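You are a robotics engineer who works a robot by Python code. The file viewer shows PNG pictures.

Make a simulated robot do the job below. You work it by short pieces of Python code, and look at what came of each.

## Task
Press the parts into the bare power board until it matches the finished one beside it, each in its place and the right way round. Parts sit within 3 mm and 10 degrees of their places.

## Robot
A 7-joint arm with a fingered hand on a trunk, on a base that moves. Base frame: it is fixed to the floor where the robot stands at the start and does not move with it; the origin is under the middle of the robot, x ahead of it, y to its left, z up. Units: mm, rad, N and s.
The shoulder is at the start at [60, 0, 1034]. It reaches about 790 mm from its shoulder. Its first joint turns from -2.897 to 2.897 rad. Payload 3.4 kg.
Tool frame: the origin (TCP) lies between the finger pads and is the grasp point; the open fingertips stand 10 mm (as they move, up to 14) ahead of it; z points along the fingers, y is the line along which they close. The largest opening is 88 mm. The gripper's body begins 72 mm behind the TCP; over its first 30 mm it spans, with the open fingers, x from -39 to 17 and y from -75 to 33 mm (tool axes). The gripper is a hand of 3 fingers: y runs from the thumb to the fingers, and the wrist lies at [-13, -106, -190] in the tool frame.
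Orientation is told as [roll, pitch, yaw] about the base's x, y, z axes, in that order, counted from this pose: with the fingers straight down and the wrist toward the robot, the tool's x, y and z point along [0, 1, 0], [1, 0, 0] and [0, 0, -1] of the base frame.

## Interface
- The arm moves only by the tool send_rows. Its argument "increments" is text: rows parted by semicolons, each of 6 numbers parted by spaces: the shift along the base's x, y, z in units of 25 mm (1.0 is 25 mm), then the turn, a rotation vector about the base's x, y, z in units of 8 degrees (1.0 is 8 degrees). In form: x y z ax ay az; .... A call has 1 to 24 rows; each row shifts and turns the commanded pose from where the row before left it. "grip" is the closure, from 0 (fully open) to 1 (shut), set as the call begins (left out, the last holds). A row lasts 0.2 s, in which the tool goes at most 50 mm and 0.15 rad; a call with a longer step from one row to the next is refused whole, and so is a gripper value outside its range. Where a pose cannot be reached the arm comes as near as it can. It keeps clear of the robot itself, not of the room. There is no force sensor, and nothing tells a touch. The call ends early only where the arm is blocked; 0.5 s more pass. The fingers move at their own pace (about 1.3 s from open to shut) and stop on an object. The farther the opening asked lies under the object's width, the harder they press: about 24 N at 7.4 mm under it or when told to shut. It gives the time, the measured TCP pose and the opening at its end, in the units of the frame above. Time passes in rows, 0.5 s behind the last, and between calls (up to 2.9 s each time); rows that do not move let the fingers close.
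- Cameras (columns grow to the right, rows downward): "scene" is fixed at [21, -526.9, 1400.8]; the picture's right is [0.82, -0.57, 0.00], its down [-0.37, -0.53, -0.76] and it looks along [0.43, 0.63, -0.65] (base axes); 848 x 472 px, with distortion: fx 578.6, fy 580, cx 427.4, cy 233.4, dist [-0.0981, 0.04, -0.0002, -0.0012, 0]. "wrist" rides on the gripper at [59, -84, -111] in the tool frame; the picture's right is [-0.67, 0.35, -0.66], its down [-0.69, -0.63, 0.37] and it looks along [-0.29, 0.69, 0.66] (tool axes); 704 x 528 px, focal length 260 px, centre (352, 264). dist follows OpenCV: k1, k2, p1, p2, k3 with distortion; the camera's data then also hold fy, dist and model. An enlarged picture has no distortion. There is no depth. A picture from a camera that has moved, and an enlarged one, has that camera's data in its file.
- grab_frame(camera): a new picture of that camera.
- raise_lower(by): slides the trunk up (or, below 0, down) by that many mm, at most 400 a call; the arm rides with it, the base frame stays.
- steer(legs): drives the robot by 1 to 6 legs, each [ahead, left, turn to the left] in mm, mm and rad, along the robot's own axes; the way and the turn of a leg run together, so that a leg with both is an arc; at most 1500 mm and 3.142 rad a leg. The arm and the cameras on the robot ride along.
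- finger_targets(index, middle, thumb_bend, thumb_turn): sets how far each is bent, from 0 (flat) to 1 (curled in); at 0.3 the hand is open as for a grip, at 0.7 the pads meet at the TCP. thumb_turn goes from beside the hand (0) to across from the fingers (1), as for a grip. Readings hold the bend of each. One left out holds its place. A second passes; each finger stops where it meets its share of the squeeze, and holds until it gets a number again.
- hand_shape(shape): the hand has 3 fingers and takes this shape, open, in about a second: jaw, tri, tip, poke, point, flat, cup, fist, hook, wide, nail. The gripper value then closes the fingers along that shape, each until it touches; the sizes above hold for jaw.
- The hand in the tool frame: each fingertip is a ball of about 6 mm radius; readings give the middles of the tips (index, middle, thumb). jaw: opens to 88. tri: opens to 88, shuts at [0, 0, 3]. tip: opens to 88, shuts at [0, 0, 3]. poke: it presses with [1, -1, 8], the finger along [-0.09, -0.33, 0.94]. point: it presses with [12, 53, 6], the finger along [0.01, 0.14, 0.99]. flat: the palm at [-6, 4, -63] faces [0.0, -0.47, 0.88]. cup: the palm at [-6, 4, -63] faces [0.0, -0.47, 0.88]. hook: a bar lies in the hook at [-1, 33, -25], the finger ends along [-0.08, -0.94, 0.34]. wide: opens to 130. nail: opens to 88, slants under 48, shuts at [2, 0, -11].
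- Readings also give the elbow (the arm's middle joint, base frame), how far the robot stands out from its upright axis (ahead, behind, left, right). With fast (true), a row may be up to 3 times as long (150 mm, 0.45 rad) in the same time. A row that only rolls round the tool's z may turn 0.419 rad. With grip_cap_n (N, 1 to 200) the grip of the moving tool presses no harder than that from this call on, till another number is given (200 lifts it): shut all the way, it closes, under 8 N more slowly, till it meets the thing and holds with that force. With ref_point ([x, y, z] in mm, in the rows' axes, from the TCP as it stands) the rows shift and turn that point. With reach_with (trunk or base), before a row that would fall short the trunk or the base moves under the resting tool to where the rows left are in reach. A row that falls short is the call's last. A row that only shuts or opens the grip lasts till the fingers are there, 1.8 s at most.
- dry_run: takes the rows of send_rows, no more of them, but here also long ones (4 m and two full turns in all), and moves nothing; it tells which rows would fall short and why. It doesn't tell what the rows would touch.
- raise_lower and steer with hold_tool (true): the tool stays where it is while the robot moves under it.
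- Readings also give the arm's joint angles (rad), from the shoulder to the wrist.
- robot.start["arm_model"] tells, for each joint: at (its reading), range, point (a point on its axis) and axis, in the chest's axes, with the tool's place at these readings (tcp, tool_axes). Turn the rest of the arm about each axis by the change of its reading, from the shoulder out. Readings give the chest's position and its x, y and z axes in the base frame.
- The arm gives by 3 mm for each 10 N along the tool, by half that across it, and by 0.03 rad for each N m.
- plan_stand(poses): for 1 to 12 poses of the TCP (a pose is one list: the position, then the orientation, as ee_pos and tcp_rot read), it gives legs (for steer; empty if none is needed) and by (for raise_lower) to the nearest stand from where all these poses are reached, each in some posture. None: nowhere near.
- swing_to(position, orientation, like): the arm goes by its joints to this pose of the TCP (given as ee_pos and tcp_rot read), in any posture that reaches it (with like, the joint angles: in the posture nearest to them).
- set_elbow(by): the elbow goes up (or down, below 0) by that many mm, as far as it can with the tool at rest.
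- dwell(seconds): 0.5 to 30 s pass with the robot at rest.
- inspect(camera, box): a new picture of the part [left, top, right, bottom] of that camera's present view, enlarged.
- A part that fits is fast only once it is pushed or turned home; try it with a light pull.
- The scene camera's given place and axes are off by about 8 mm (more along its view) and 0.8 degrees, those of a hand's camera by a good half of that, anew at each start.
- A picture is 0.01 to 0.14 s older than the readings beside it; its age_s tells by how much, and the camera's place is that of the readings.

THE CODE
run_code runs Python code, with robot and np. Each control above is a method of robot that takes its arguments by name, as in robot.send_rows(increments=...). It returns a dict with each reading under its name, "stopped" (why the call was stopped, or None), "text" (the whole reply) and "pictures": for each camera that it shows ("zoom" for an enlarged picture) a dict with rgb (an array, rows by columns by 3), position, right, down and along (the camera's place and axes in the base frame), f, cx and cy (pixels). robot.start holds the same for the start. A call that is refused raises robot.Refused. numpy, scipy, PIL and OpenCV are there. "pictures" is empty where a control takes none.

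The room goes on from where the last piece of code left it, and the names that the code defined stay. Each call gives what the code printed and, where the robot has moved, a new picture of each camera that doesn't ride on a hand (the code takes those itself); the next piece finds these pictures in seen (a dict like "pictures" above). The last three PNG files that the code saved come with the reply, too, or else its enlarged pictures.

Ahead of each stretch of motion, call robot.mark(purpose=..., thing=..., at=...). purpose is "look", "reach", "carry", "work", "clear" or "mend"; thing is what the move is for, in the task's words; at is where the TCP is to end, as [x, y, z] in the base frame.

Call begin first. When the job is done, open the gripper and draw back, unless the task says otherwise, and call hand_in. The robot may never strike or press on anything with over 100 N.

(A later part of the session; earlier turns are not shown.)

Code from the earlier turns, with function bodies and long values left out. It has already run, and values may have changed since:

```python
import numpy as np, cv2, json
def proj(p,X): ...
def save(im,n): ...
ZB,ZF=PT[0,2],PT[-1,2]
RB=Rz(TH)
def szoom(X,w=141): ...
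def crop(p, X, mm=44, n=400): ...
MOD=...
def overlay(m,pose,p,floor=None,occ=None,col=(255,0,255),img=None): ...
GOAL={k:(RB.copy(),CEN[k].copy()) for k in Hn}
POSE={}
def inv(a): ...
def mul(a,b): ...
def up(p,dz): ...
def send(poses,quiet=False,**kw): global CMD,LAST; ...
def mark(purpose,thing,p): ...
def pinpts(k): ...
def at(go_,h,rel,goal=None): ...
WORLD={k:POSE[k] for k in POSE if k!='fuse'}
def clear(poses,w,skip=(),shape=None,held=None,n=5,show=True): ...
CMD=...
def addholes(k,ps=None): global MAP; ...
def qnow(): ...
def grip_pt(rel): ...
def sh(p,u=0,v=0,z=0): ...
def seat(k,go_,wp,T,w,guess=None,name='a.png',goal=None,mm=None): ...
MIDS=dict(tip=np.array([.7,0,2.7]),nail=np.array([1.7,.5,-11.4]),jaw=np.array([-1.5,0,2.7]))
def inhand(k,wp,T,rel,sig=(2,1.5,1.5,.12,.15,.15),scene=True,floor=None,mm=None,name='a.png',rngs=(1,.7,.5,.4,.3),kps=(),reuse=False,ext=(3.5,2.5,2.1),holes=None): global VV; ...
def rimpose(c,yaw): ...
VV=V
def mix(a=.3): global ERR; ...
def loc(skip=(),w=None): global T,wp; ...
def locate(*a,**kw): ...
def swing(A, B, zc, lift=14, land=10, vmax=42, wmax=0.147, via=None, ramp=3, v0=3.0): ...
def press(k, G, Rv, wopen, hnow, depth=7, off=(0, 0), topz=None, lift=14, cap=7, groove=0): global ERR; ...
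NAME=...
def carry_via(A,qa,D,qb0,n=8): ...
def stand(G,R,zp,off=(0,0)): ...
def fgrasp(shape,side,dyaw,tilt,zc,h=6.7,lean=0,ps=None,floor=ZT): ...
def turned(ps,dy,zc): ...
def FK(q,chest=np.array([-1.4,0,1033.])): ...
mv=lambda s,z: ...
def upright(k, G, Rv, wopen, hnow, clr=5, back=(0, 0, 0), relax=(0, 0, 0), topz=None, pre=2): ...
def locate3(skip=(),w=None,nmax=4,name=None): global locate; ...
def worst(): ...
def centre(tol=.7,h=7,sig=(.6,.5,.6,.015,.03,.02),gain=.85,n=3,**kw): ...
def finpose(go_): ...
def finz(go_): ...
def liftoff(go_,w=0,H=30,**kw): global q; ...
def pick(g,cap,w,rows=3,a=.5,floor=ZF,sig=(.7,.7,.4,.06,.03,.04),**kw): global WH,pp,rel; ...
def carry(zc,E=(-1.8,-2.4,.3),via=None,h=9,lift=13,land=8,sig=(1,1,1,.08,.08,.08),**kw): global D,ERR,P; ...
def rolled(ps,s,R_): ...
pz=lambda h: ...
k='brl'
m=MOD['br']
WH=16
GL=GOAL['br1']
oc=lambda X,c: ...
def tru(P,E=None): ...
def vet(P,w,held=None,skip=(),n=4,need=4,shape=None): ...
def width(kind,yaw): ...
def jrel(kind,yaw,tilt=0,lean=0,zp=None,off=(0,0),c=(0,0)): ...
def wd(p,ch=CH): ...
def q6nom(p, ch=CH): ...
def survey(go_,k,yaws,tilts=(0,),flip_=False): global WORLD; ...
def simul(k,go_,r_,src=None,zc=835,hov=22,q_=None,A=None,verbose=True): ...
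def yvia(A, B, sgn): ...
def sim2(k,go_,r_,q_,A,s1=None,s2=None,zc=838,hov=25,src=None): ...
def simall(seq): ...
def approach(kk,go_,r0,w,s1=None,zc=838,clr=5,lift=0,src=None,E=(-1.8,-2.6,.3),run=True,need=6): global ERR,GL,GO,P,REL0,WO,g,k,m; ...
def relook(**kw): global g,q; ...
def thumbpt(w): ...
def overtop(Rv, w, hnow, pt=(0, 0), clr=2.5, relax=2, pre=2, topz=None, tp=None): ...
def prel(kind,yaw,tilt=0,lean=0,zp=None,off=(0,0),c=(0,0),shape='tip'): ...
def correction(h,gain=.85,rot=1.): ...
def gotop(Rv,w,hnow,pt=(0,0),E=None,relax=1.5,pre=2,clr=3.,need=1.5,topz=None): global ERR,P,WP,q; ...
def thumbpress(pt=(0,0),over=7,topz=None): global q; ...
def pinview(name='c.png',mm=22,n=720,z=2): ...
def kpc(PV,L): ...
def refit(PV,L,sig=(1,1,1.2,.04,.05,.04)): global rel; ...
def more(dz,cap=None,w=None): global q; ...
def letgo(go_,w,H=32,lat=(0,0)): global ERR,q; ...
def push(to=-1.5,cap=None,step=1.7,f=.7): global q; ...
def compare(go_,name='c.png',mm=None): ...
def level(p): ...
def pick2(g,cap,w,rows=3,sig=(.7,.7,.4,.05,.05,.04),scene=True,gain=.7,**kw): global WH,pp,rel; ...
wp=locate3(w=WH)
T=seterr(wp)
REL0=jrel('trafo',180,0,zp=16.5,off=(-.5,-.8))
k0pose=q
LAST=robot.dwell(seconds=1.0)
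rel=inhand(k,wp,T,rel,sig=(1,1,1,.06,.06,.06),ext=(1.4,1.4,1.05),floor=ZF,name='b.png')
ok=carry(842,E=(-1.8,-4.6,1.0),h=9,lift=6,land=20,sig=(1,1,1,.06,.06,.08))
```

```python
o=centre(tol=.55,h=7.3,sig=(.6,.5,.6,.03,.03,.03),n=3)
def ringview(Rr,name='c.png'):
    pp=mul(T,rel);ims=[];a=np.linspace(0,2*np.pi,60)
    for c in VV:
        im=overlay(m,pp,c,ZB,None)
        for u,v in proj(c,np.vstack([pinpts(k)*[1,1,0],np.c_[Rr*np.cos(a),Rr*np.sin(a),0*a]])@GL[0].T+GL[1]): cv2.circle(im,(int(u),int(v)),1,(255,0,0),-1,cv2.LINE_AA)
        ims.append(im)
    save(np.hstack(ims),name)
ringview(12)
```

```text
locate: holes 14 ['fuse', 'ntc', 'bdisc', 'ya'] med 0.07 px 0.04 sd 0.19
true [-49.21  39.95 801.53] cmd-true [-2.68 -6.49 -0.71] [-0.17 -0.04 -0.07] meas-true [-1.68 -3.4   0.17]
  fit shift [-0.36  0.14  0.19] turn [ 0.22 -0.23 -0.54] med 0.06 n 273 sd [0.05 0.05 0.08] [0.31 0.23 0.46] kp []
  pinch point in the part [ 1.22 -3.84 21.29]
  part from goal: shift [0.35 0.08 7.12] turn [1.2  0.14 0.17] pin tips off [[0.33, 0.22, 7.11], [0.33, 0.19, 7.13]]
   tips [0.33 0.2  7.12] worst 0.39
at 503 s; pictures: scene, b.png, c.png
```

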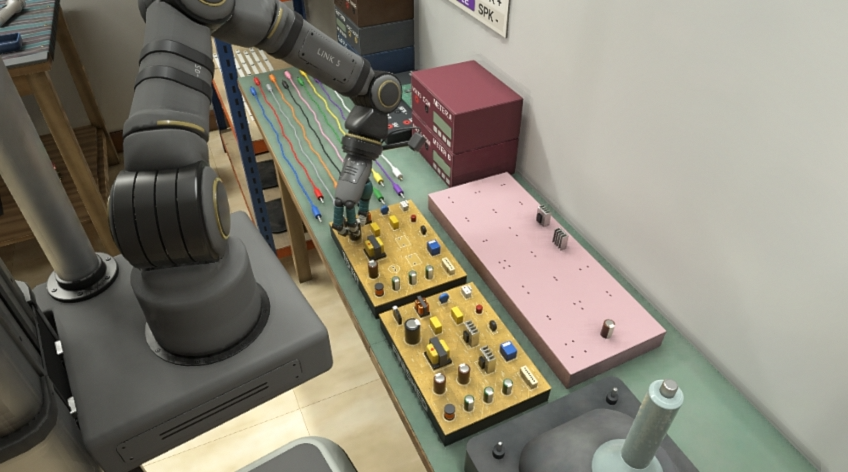

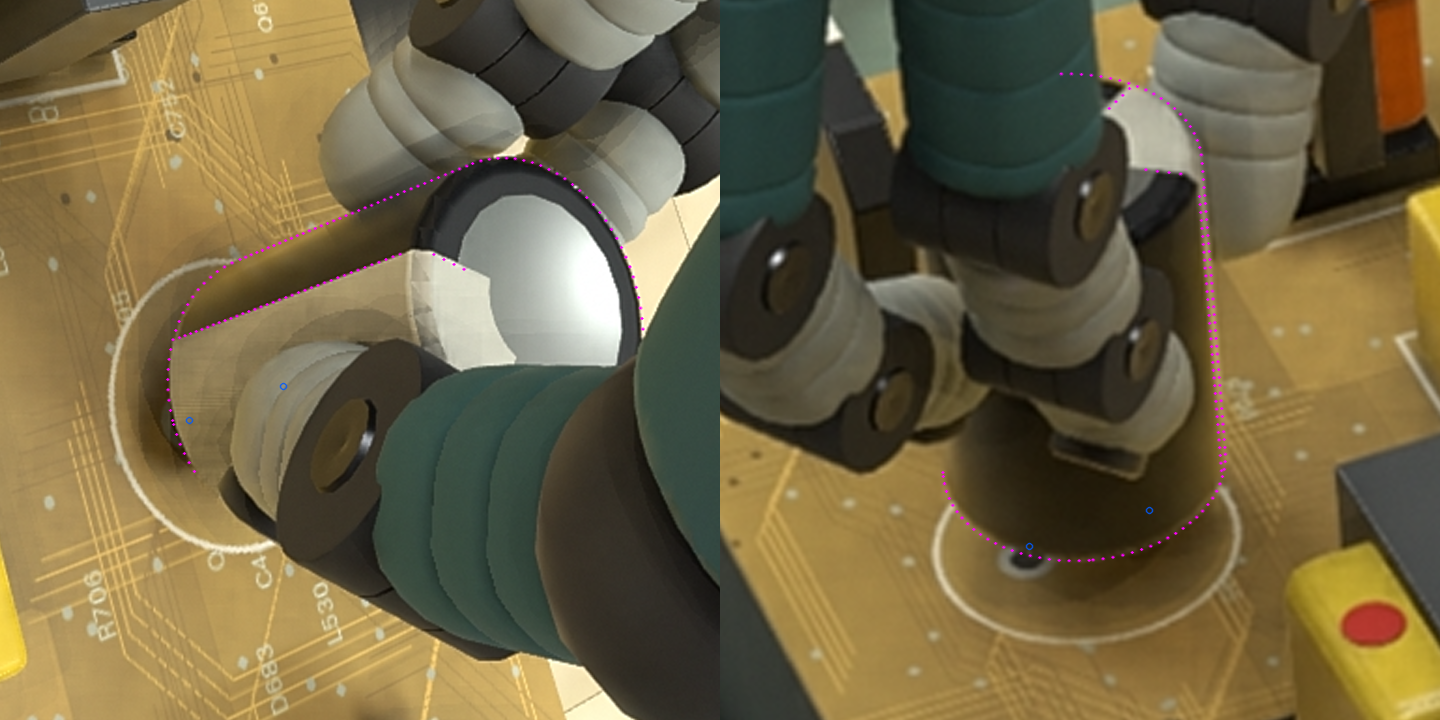

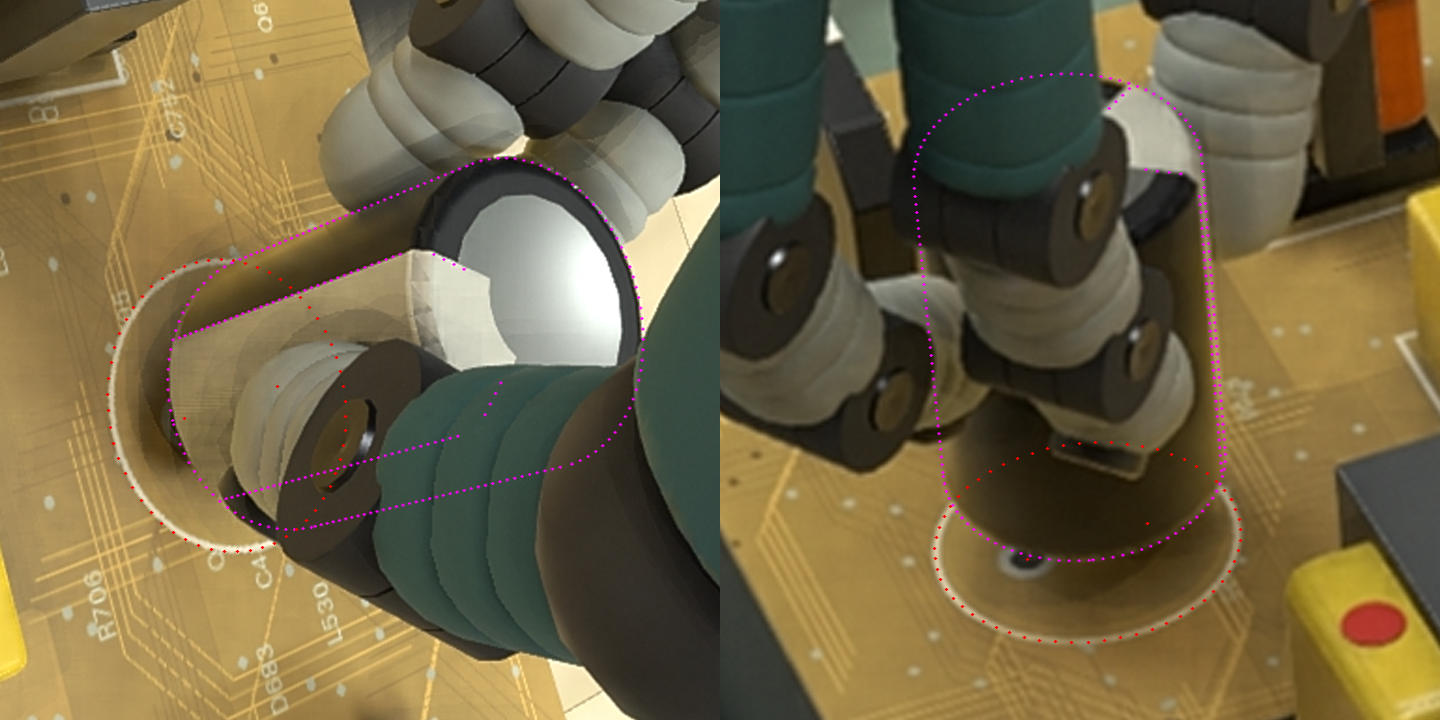

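```python
print(finz('big'));push(-3.5,step=1.8)
```

```text
0.2
t 504.4 stop None at [-49.42  36.88 793.6 ] off [2.69 3.56 3.4 ] [ 0.15 -0.11  0.03] w 13.6 
  tips [[5.1, 8.5, 2.5], [-9.9, 11.1, 1.8], [0.3, -15.9, 1.8]] q [-1.154, 0.888, -0.81, 1.831, 0.52, 1.374, 2.683] chest [0.2, 2.4, 1034.8]
locate: holes 13 ['fuse', 'ntc', 'bdisc', 'ya'] med 0.07 px 0.04 sd 0.18
true [-49.42  38.83 793.44] cmd-true [-2.69 -5.51 -3.24]
  by the hand 0
  coarse [-0.01 -0.36 -0.7 ] score 0.55
  SEAT big shift [ 0.37 -0.16  0.16] turn [ 3.12 -0.15  0.04]
at 504 s; pictures: scene, a.png
```

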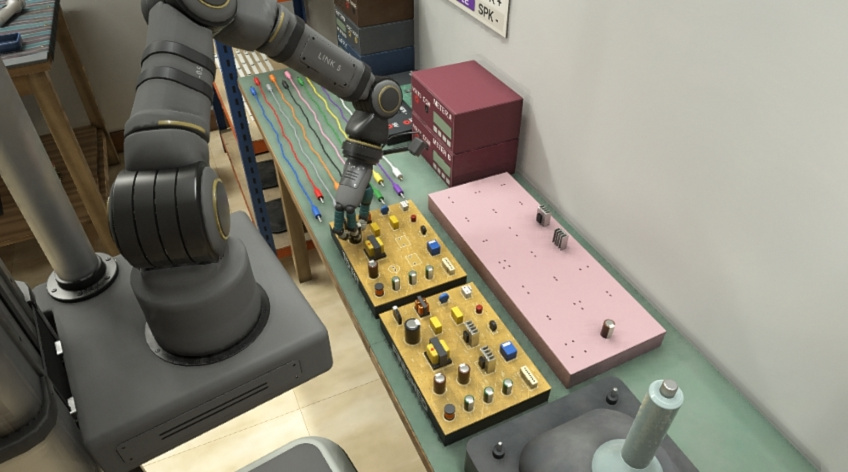

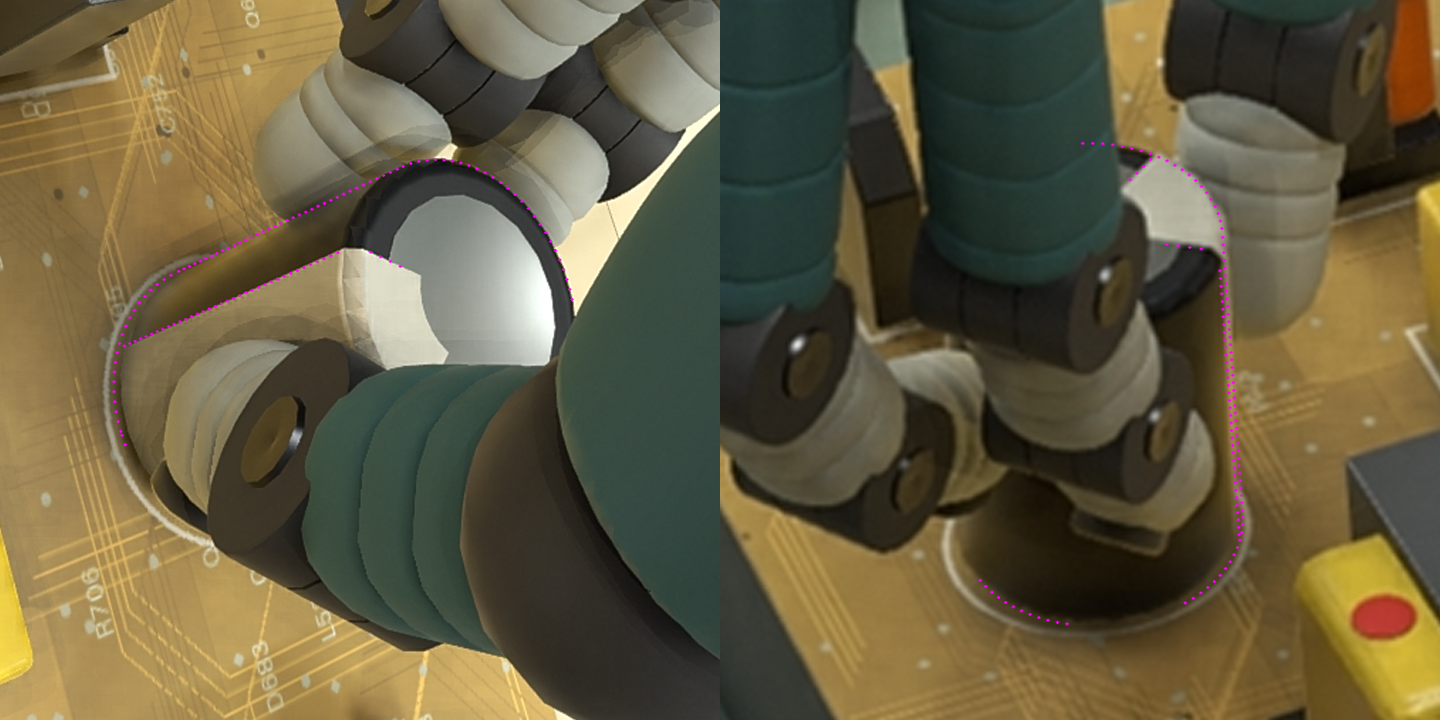

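```python
A=CMD;send([sh(A,0,.7,-1.2),sh(A,0,1.3,-2.8)],grip_cap_n=13);loc([k]);q=seat(k,None,wp,T,WH,goal=GL,guess=GL,name='a.png')
letgo('big',32,H=30);compare('big')
```

```text
t 505.1 stop None at [-50.18  37.17 790.4 ] off [1.94 2.55 3.  ] [ 0.08 -0.02  0.03] w 14.6 
  tips [[4.6, 6.8, 3.2], [-8.6, 12.0, 3.3], [0.3, -15.9, 1.8]] q [-1.15, 0.895, -0.806, 1.826, 0.524, 1.372, 2.684] chest [-0.1, 2.3, 1034.8]
locate: holes 13 ['fuse', 'ntc', 'bdisc', 'ya'] med 0.08 px 0.04 sd 0.18
true [-49.52  39.14 791.77] cmd-true [-2.6  -4.52 -4.37]
  coarse [-0.01 -0.36 -0.35] score 0.65
  SEAT big shift [ 0.5  -0.23 -0.33] turn [ 0.88 -1.56  0.73]
[('big', (2.6, 'f', 0)), ('yl', (6.5, 'f', 0)), ('board', (11.7, 'f', 0)), ('trafo', (14.6, 'f', 0))]
locate: holes 13 ['fuse', 'ntc', 'bdisc', 'ya'] med 0.07 px 0.05 sd 0.25
true [-49.54  40.55 820.64] cmd-true [-2.58 -5.93  0.93]
  coarse [-0.01 -0.01 -0.7 ] score 0.71
  SEAT big shift [-0.04  0.23 -0.17] turn [ 0.07 -0.4  -0.83]
  finished board reads 0.2 seated
at 509 s; pictures: scene, a.png, b.png, c.png
```

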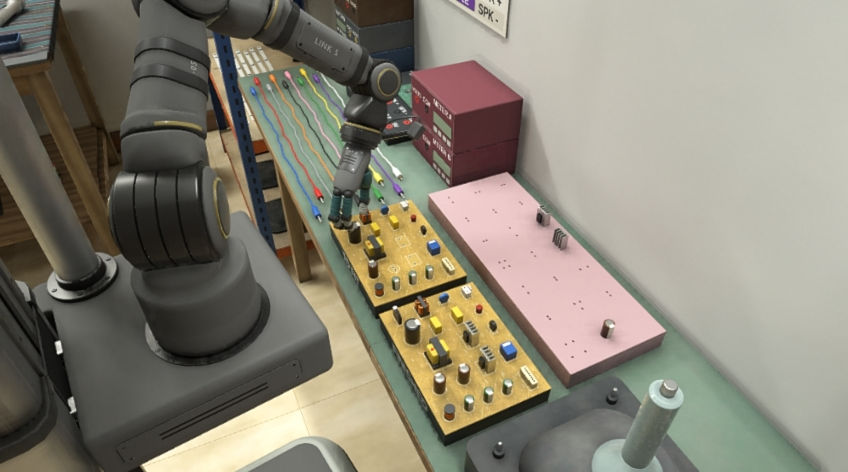

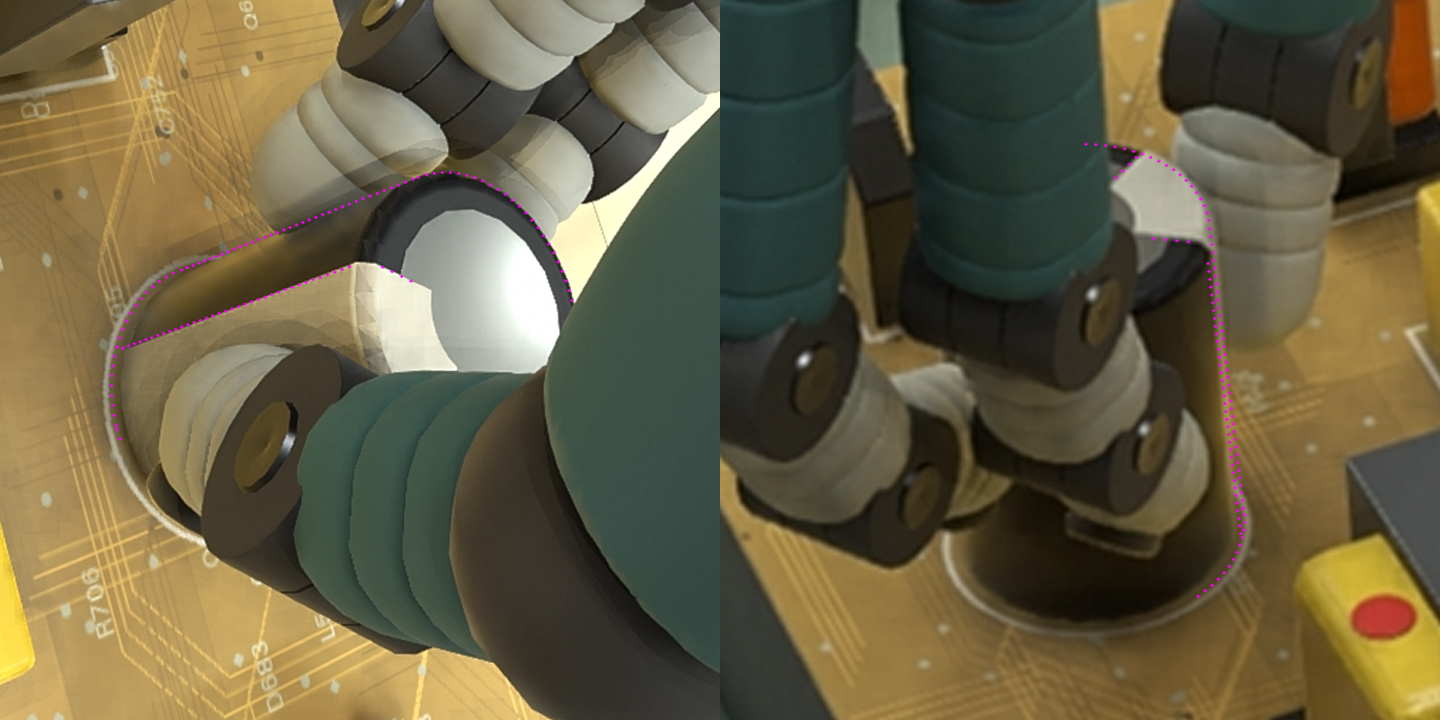

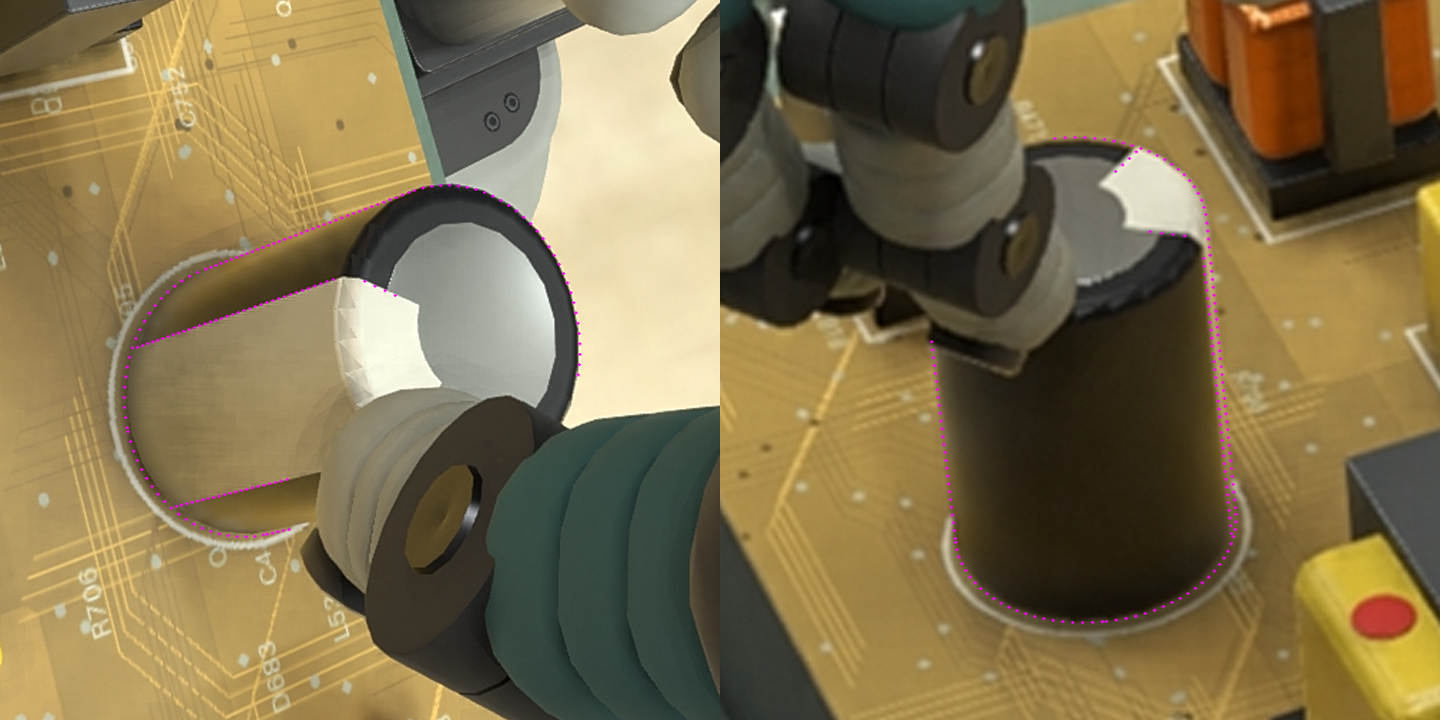

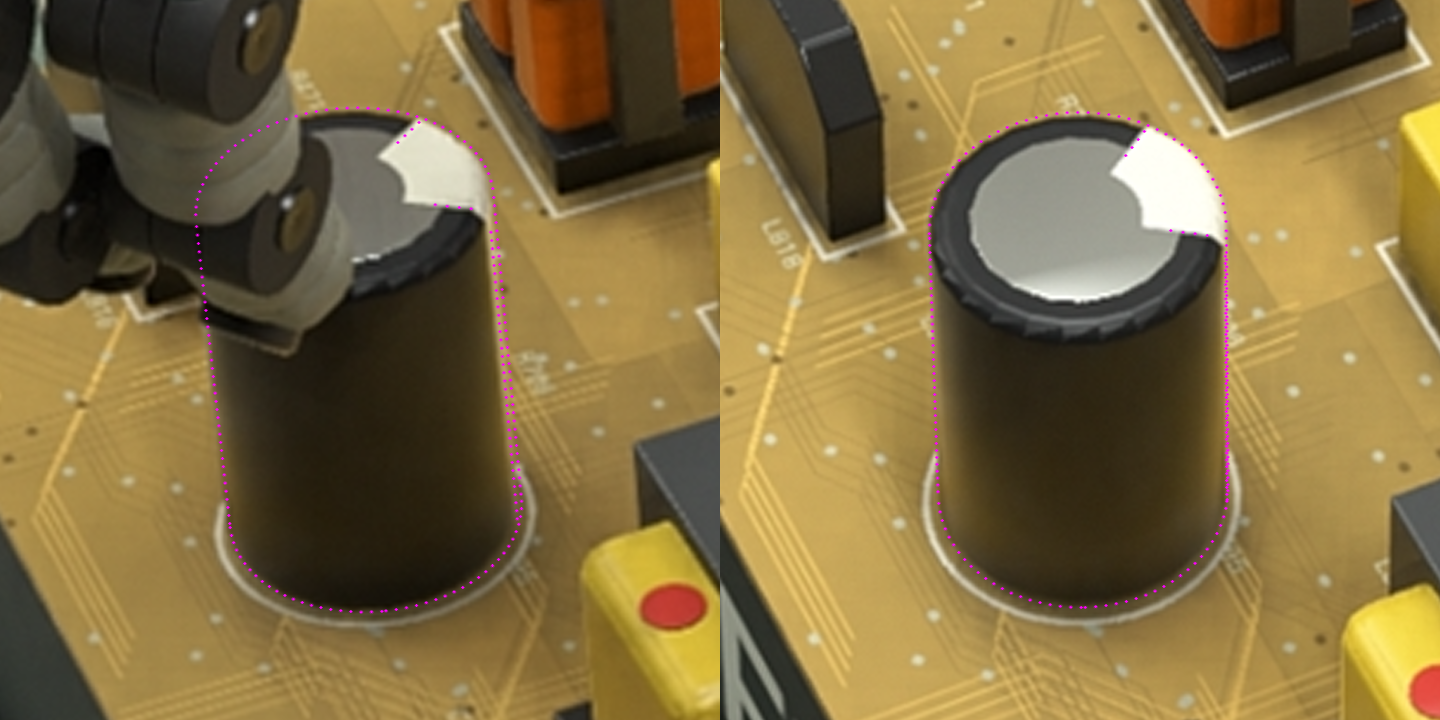

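```python
o=[]
for kk,gg in(('hsb','hs2'),('hsa','hs1')):
    row=[]
    for Gx,fl in((POSE[kk],ZF),(finpose(gg),ZB)):
        X=Gx[1]+[0,0,13];c=crop(szoom(X),X,52,700);row.append(overlay(MOD['hs'],Gx,c,fl,None))
    o.append(np.hstack(row))
save(np.vstack(o),'c.png')
for tl_ in(-14,-20):
    r0=prel('hs',90,tl_,zp=20,c=(3,0),off=(0,-1));sim2('hsb','hs2',r0,qnow(),CMD,s2=1)
    clear(mul(POSE['hsb'],inv(r0)),36,shape='tip',n=5);clear(mul(GOAL['hs2'],inv(r0)),33,shape='tip',n=4)
clear(T,88,shape='tip');
```

```text
hs2
    rows 14 end [-0.68  1.32 -1.06  1.26  0.42  0.9   1.76] travel 4.6 maxstep 0.31 min|q6| 0.90 margin 0.45
    rows 31 end [ 1.26  1.46  1.36  1.96 -0.87  1.06 -0.91] travel 15.1 maxstep 0.33 min|q6| 0.03 margin 0.37
  clear [('hsb', (3.6, 'f', 0)), ('foam', (13.3, 'f', 0)), ('hsa', (15.6, 'f', 0)), ('wall', (24.2, 'b', 0)), ('bench', (48.2, 'f', 0))]
  clear [('gl', (11.1, 'f', 0)), ('board', (13.3, 'f', 0)), ('ga', (21.2, 'f', 0)), ('relay', (25.2, 'f', 0))]
hs2
    rows 14 end [-0.76  1.33 -1.09  1.38  0.46  0.78  1.8 ] travel 4.5 maxstep 0.31 min|q6| 0.78 margin 0.45
    rows 31 end [-0.03  0.71 -0.26  1.86 -2.26 -1.19  1.04] travel 15.6 maxstep 0.56 min|q6| 0.00 margin 0.37
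  clear [('hsb', (3.6, 'f', 0)), ('foam', (13.3, 'f', 0)), ('hsa', (15.9, 'f', 0)), ('wall', (37.9, 'b', 0)), ('bench', (48.2, 'f', 0))]
  clear [('gl', (10.9, 'f', 0)), ('board', (13.3, 'f', 0)), ('ga', (21.4, 'f', 0)), ('relay', (24.0, 'f', 0))]
  clear [('choke', (20.3, 'f', 0)), ('yl', (28.9, 'f', 0)), ('big', (34.5, 'f', 0)), ('ya', (36.9, 'f', 0)), ('bdisc', (38.4, 'f', 0))]
at 509 s; pictures: c.png
```

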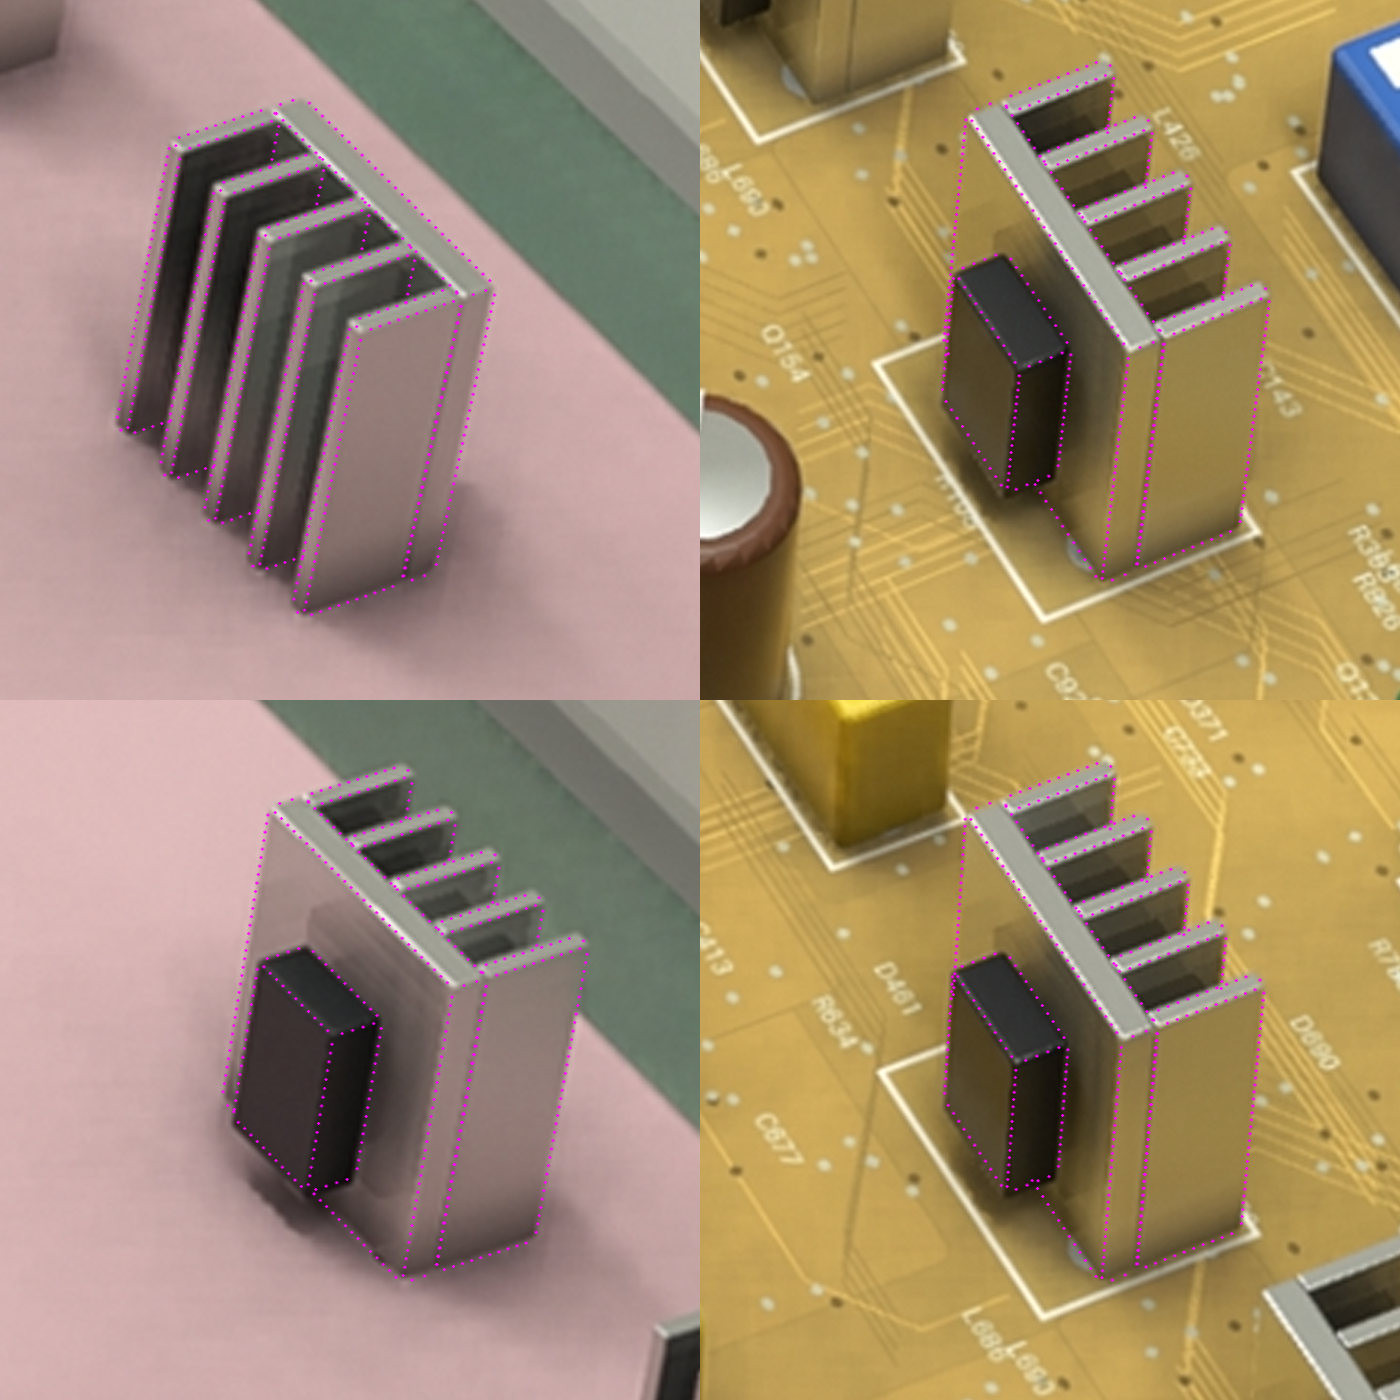

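```python
r0=prel('hs',90,-20,zp=20,c=(2.5,0),off=(0,-1))
robot.mark(purpose='reach',thing='heat sink',at=[round(float(v),1) for v in mul(POSE['hsb'],inv(r0))[1]])
LAST=robot.hand_shape(shape='tip');SHAPE='tip';MID=MIDS['tip']
print(clear([CMD,sh(CMD,60,-30,20)],88,show=False,n=3))
approach('hsb','hs2',r0,37,zc=840,E=(-1.6,-4.4,.8))
```

```text
[('choke', (22.3, 'f', 0)), ('yl', (27.7, 'f', 0)), ('trafo', (29.9, 'f', 1))]
  clear [('hsb', (10.2, 'f', 12)), ('hsa', (23.6, 'f', 12)), ('big', (27.9, 'f', 0)), ('trafo', (30.7, 'f', 0))]
   end [-0.77  1.27 -1.11  1.41  0.44  0.79  1.77] margins [1.49 0.79 1.38 0.72 2.2  0.46 0.52] err 0.0 maxstep 0.11
  rows 13 max step 41.9 0.121 ok
t 512.8 stop None at [ 245.23 -117.97  817.4 ] off [ 0.66  2.78 -2.11] [-0.06  0.18 -0.15] w 36.7 
  tips [[0.2, 23.8, 2.5], [-7.1, -3.2, -38.8], [-0.5, -25.3, 1.9]] q [-0.658, 1.126, -0.878, 1.388, 0.07, 0.766, 1.998] chest [-0.6, 1.0, 1033.5]
locate: holes 7 ['hsa'] med 0.1 px 0.04 sd 0.2
true [ 246.07 -116.04  818.06] cmd-true [-1.5  -4.71  1.45]
  fit shift [ 0.07  0.07 -0.06] turn [ 0.03 -0.16 -0.56] med 0.07 n 900 sd [0.05 0.05 0.05] [0.16 0.18 0.15] kp []
  moved [-0.08 -0.08 -0.06] [-0.06  0.15 -0.56] at [ 250.33 -115.27  775.35]
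  clear [('hsb', (4.2, 'f', 1)), ('foam', (13.2, 'f', 1)), ('hsa', (15.2, 'f', 1)), ('wall', (36.9, 'b', 0))]
at 513 s; pictures: scene, a.png
```

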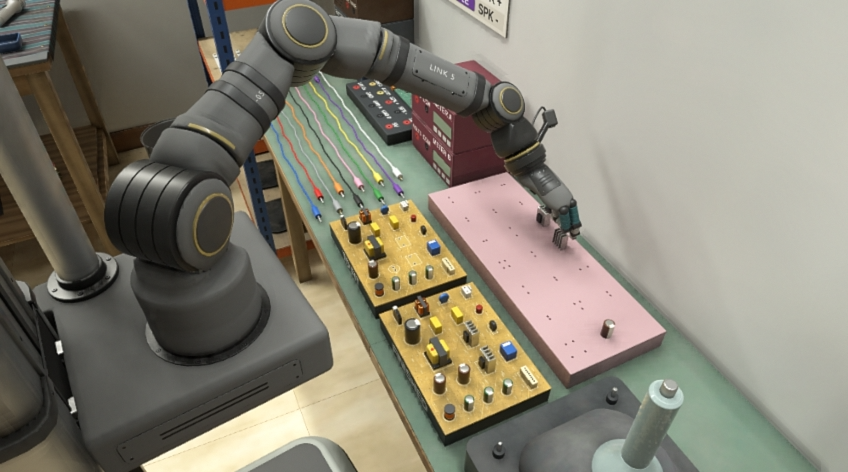

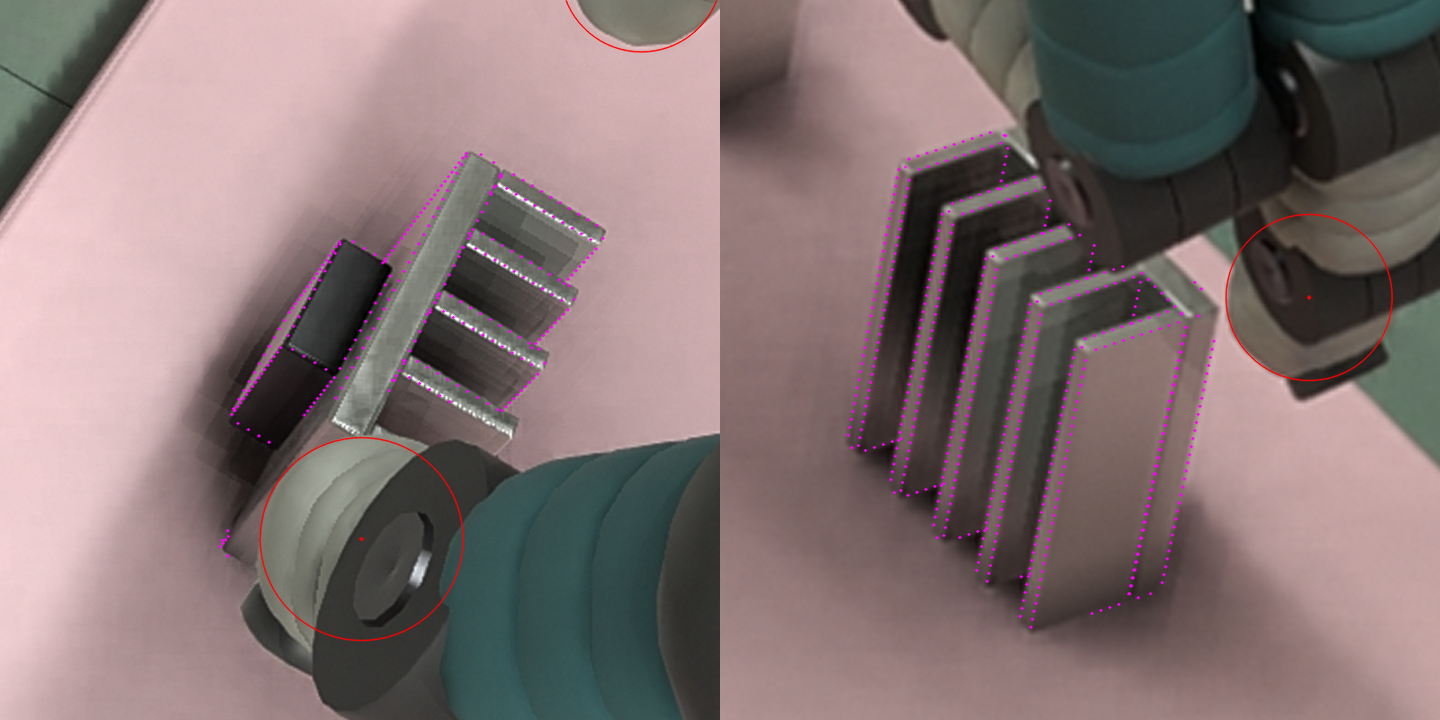

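```python
q=level(q);POSE[k]=q;WORLD[k]=q;k0pose=q;g=mul(q,inv(REL0))
ok=pick2(g,7,24,sig=(.7,.7,.4,.05,.05,.05));print(ok)
```

```text
locate: holes 0 ['hsa'] med 0.08 px None sd 1.4
true [ 246.84 -114.46  799.55] cmd-true [-1.82 -4.98  0.48]
  off before [0.62 1.78 1.9 ]
t 515.0 stop None at [ 246.32 -117.19  799.  ] off [1.75 3.5  0.59] [ 0.08  0.14 -0.11] w 21.5 
  tips [[-0.5, 13.9, 1.8], [-7.2, -3.1, -39.9], [-0.1, -20.2, 2.3]] q [-0.642, 1.178, -0.862, 1.361, 0.084, 0.754, 2.026] chest [-0.6, 1.0, 1033.5]
locate: holes 0 ['hsa'] med 0.06 px None sd 1.34
true [ 246.83 -116.16  798.76] cmd-true [-2.25 -4.53 -0.35]
  off [ 0.95 -0.08 -0.83]
  coarse [-0.  -0.7  0. ] score 0.61
  fit shift [ 0.31 -0.62 -0.52] turn [0.93 0.44 0.45] med 0.05 n 587 sd [0.07 0.07 0.13] [0.33 0.22 0.21] kp []
  pinch point in the part [ 2.    1.55 20.52]
   [ 250.59 -114.29  775.98] [-1.03  0.44 -0.1 ]
  tips in part [[3.4, 15.4, 21.2], [23.7, -2.2, 58.0], [2.9, -18.6, 20.3]]
True
at 515 s; pictures: scene, b.png
```

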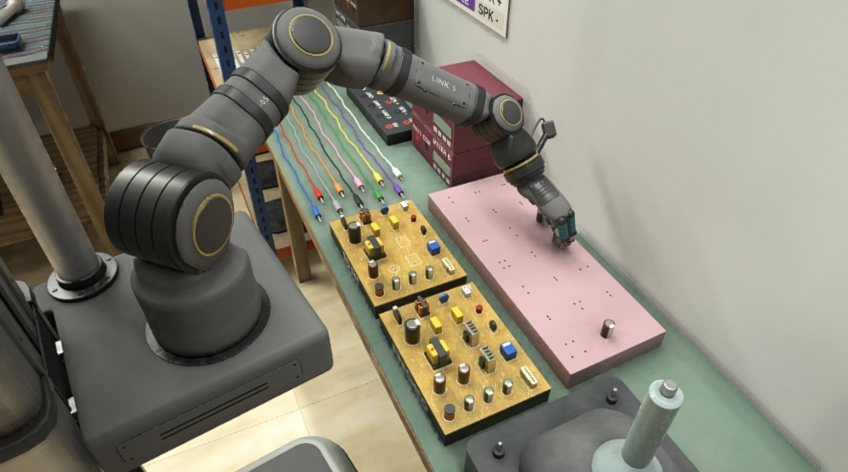

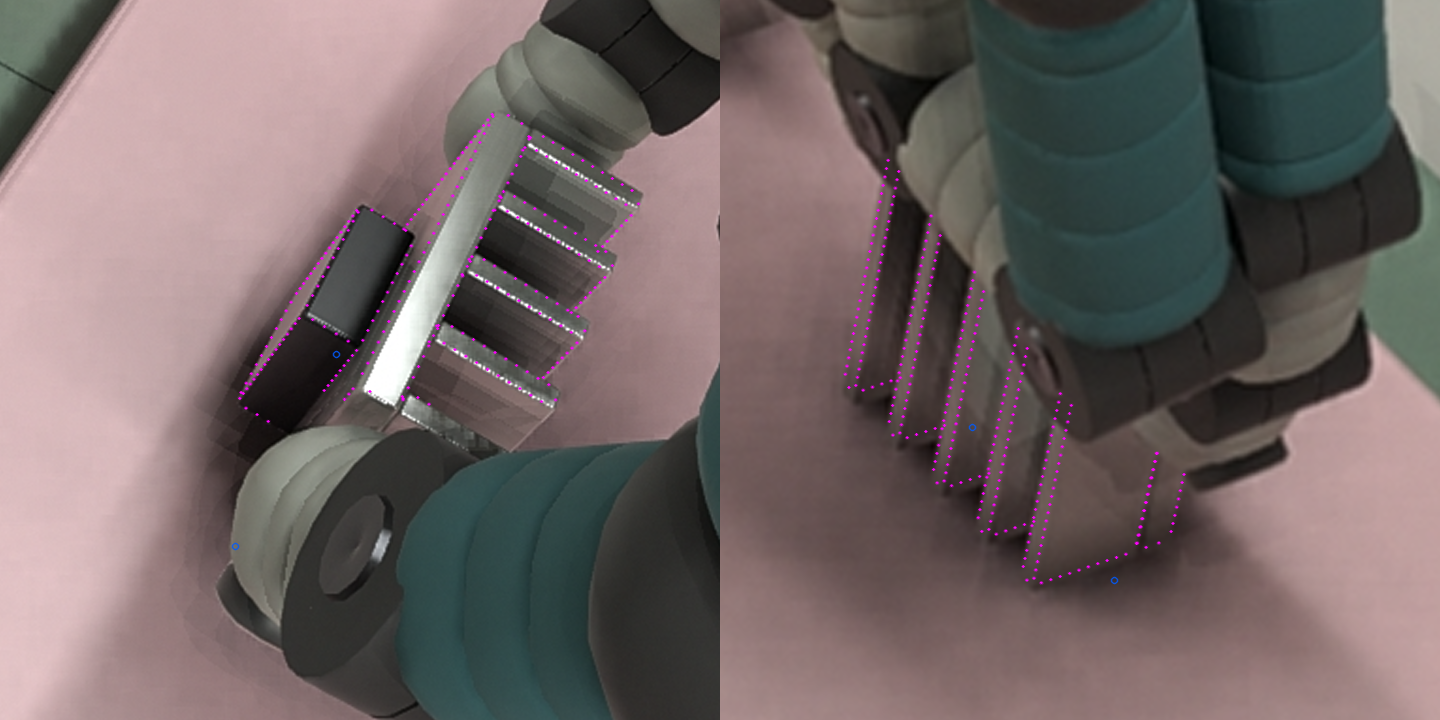

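```python
ERR=(np.eye(3),RB@np.array([-1.6,-3.2,1]));D=at(None,9,rel,GL);via=yvia(CMD,D,1)
ok=carry(842,E=(-1.6,-3.2,1.0),via=via,h=9.5,land=14,sig=(1,1,1,.05,.12,.05));print(ok)
if ok: addholes(k,k0pose)
```

```text
clear [('foam', (-5.4, 'p', 0)), ('board', (2.9, 'p', 30)), ('gl', (19.9, 'f', 30)), ('hsa', (21.3, 'f', 0))]
   end [-0.07  0.7  -0.31  1.88 -2.22 -1.21  1.  ] margins [2.09 0.89 1.66 0.36 0.58 0.8  0.99] err 0.0 maxstep 0.25
  rows 31 max step 14.1 0.143 ok
t 522.0 stop None at [ 17.26 -36.99 803.6 ] off [ 1.06  4.19 -0.25] [0.01 0.1  0.18] w 20.8 
  tips [[-0.5, 13.9, 1.8], [-6.4, -2.5, -49.7], [-0.3, -18.0, 2.2]] q [0.044, 0.688, -0.171, 1.871, -2.299, -1.159, 1.058] chest [-0.8, 0.6, 1033.0]
locate: holes 0 ['ind', 'gb', 'ga', 'gl', 'bcon', 'brl'] med 0.07 px None sd 0.33
true [ 17.93 -36.19 802.99] cmd-true [-1.73 -4.99  0.86] [-0.09 -0.03 -0.25] meas-true [-0.67 -0.8   0.61]
  coarse [-0.35  0.7   0.  ] score 0.76
  fit shift [-0.03  0.45 -0.52] turn [-0.73 -0.14  0.38] med 0.05 n 651 sd [0.08 0.11 0.11] [0.28 0.16 0.23] kp []
  pinch point in the part [ 1.8   1.1  20.04]
  part from goal: shift [ 0.36  2.48 10.11] turn [ 0.65 -0.1  -0.36] pin tips off [[0.42, 2.55, 10.21], [0.31, 2.55, 10.01]]
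[ 0.37  2.55 10.11]
True
holes added hsb [[250.38, -106.24], [250.36, -124.26]]
at 522 s; pictures: scene, a.png
```

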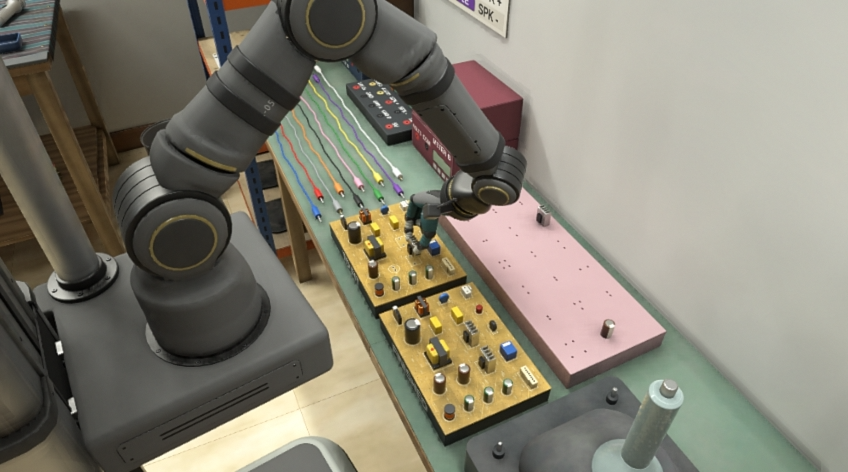

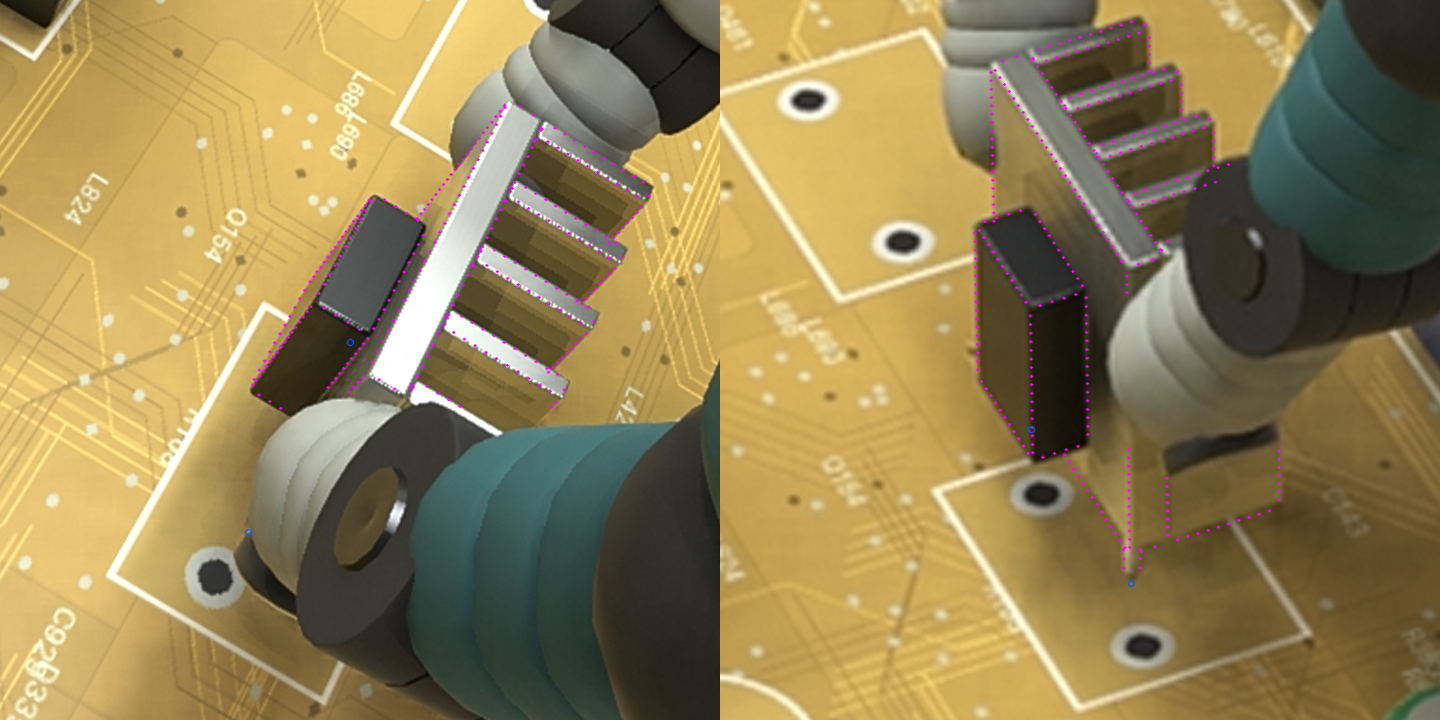

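```python
o=centre(tol=.6,h=7,sig=(.4,.3,.4,.02,.05,.02),n=2);PV=pinview(mm=34);ringview(0.01,'a.png')
```

```text
locate: holes 0 ['ind', 'gb', 'ga', 'gl', 'bcon', 'brl'] med 0.07 px None sd 0.32
true [ 18.12 -37.7  800.38] cmd-true [-2.24 -5.65  0.37] [-0.08 -0.03 -0.21] meas-true [-1.97  0.03  0.52]
  fit shift [ 0.06  0.25 -0.51] turn [-1.11 -0.79 -1.5 ] med 0.08 n 643 sd [0.08 0.11 0.11] [0.31 0.17 0.25] kp []
  pinch point in the part [ 1.68  0.84 19.54]
  part from goal: shift [0.96 1.72 7.96] turn [ 2.19 -0.89  0.63] pin tips off [[0.95, 1.95, 8.31], [1.16, 1.96, 7.62]]
   tips [1.05 1.95 7.97] worst 2.28
locate: holes 0 ['ind', 'gb', 'ga', 'gl', 'bcon', 'brl'] med 0.07 px None sd 0.32
true [ 18.11 -39.65 798.66] cmd-true [-2.83 -4.65  1.08] [-0.22 -0.06 -0.11] meas-true [ 0.1  -1.54  2.14]
  fit shift [-0.12  0.83 -0.04] turn [1.55 2.18 1.33] med 0.08 n 674 sd [0.07 0.1  0.1 ] [0.26 0.17 0.22] kp []
  pinch point in the part [ 1.56  0.   19.54]
  part from goal: shift [ 0.09 -0.52  6.37] turn [-1.03  1.9  -0.2 ] pin tips off [[-0.09, -0.63, 6.22], [-0.14, -0.62, 6.54]]
   tips [-0.11 -0.63  6.38] worst 0.64
at 524 s; pictures: scene, b.png, c.png, a.png
```

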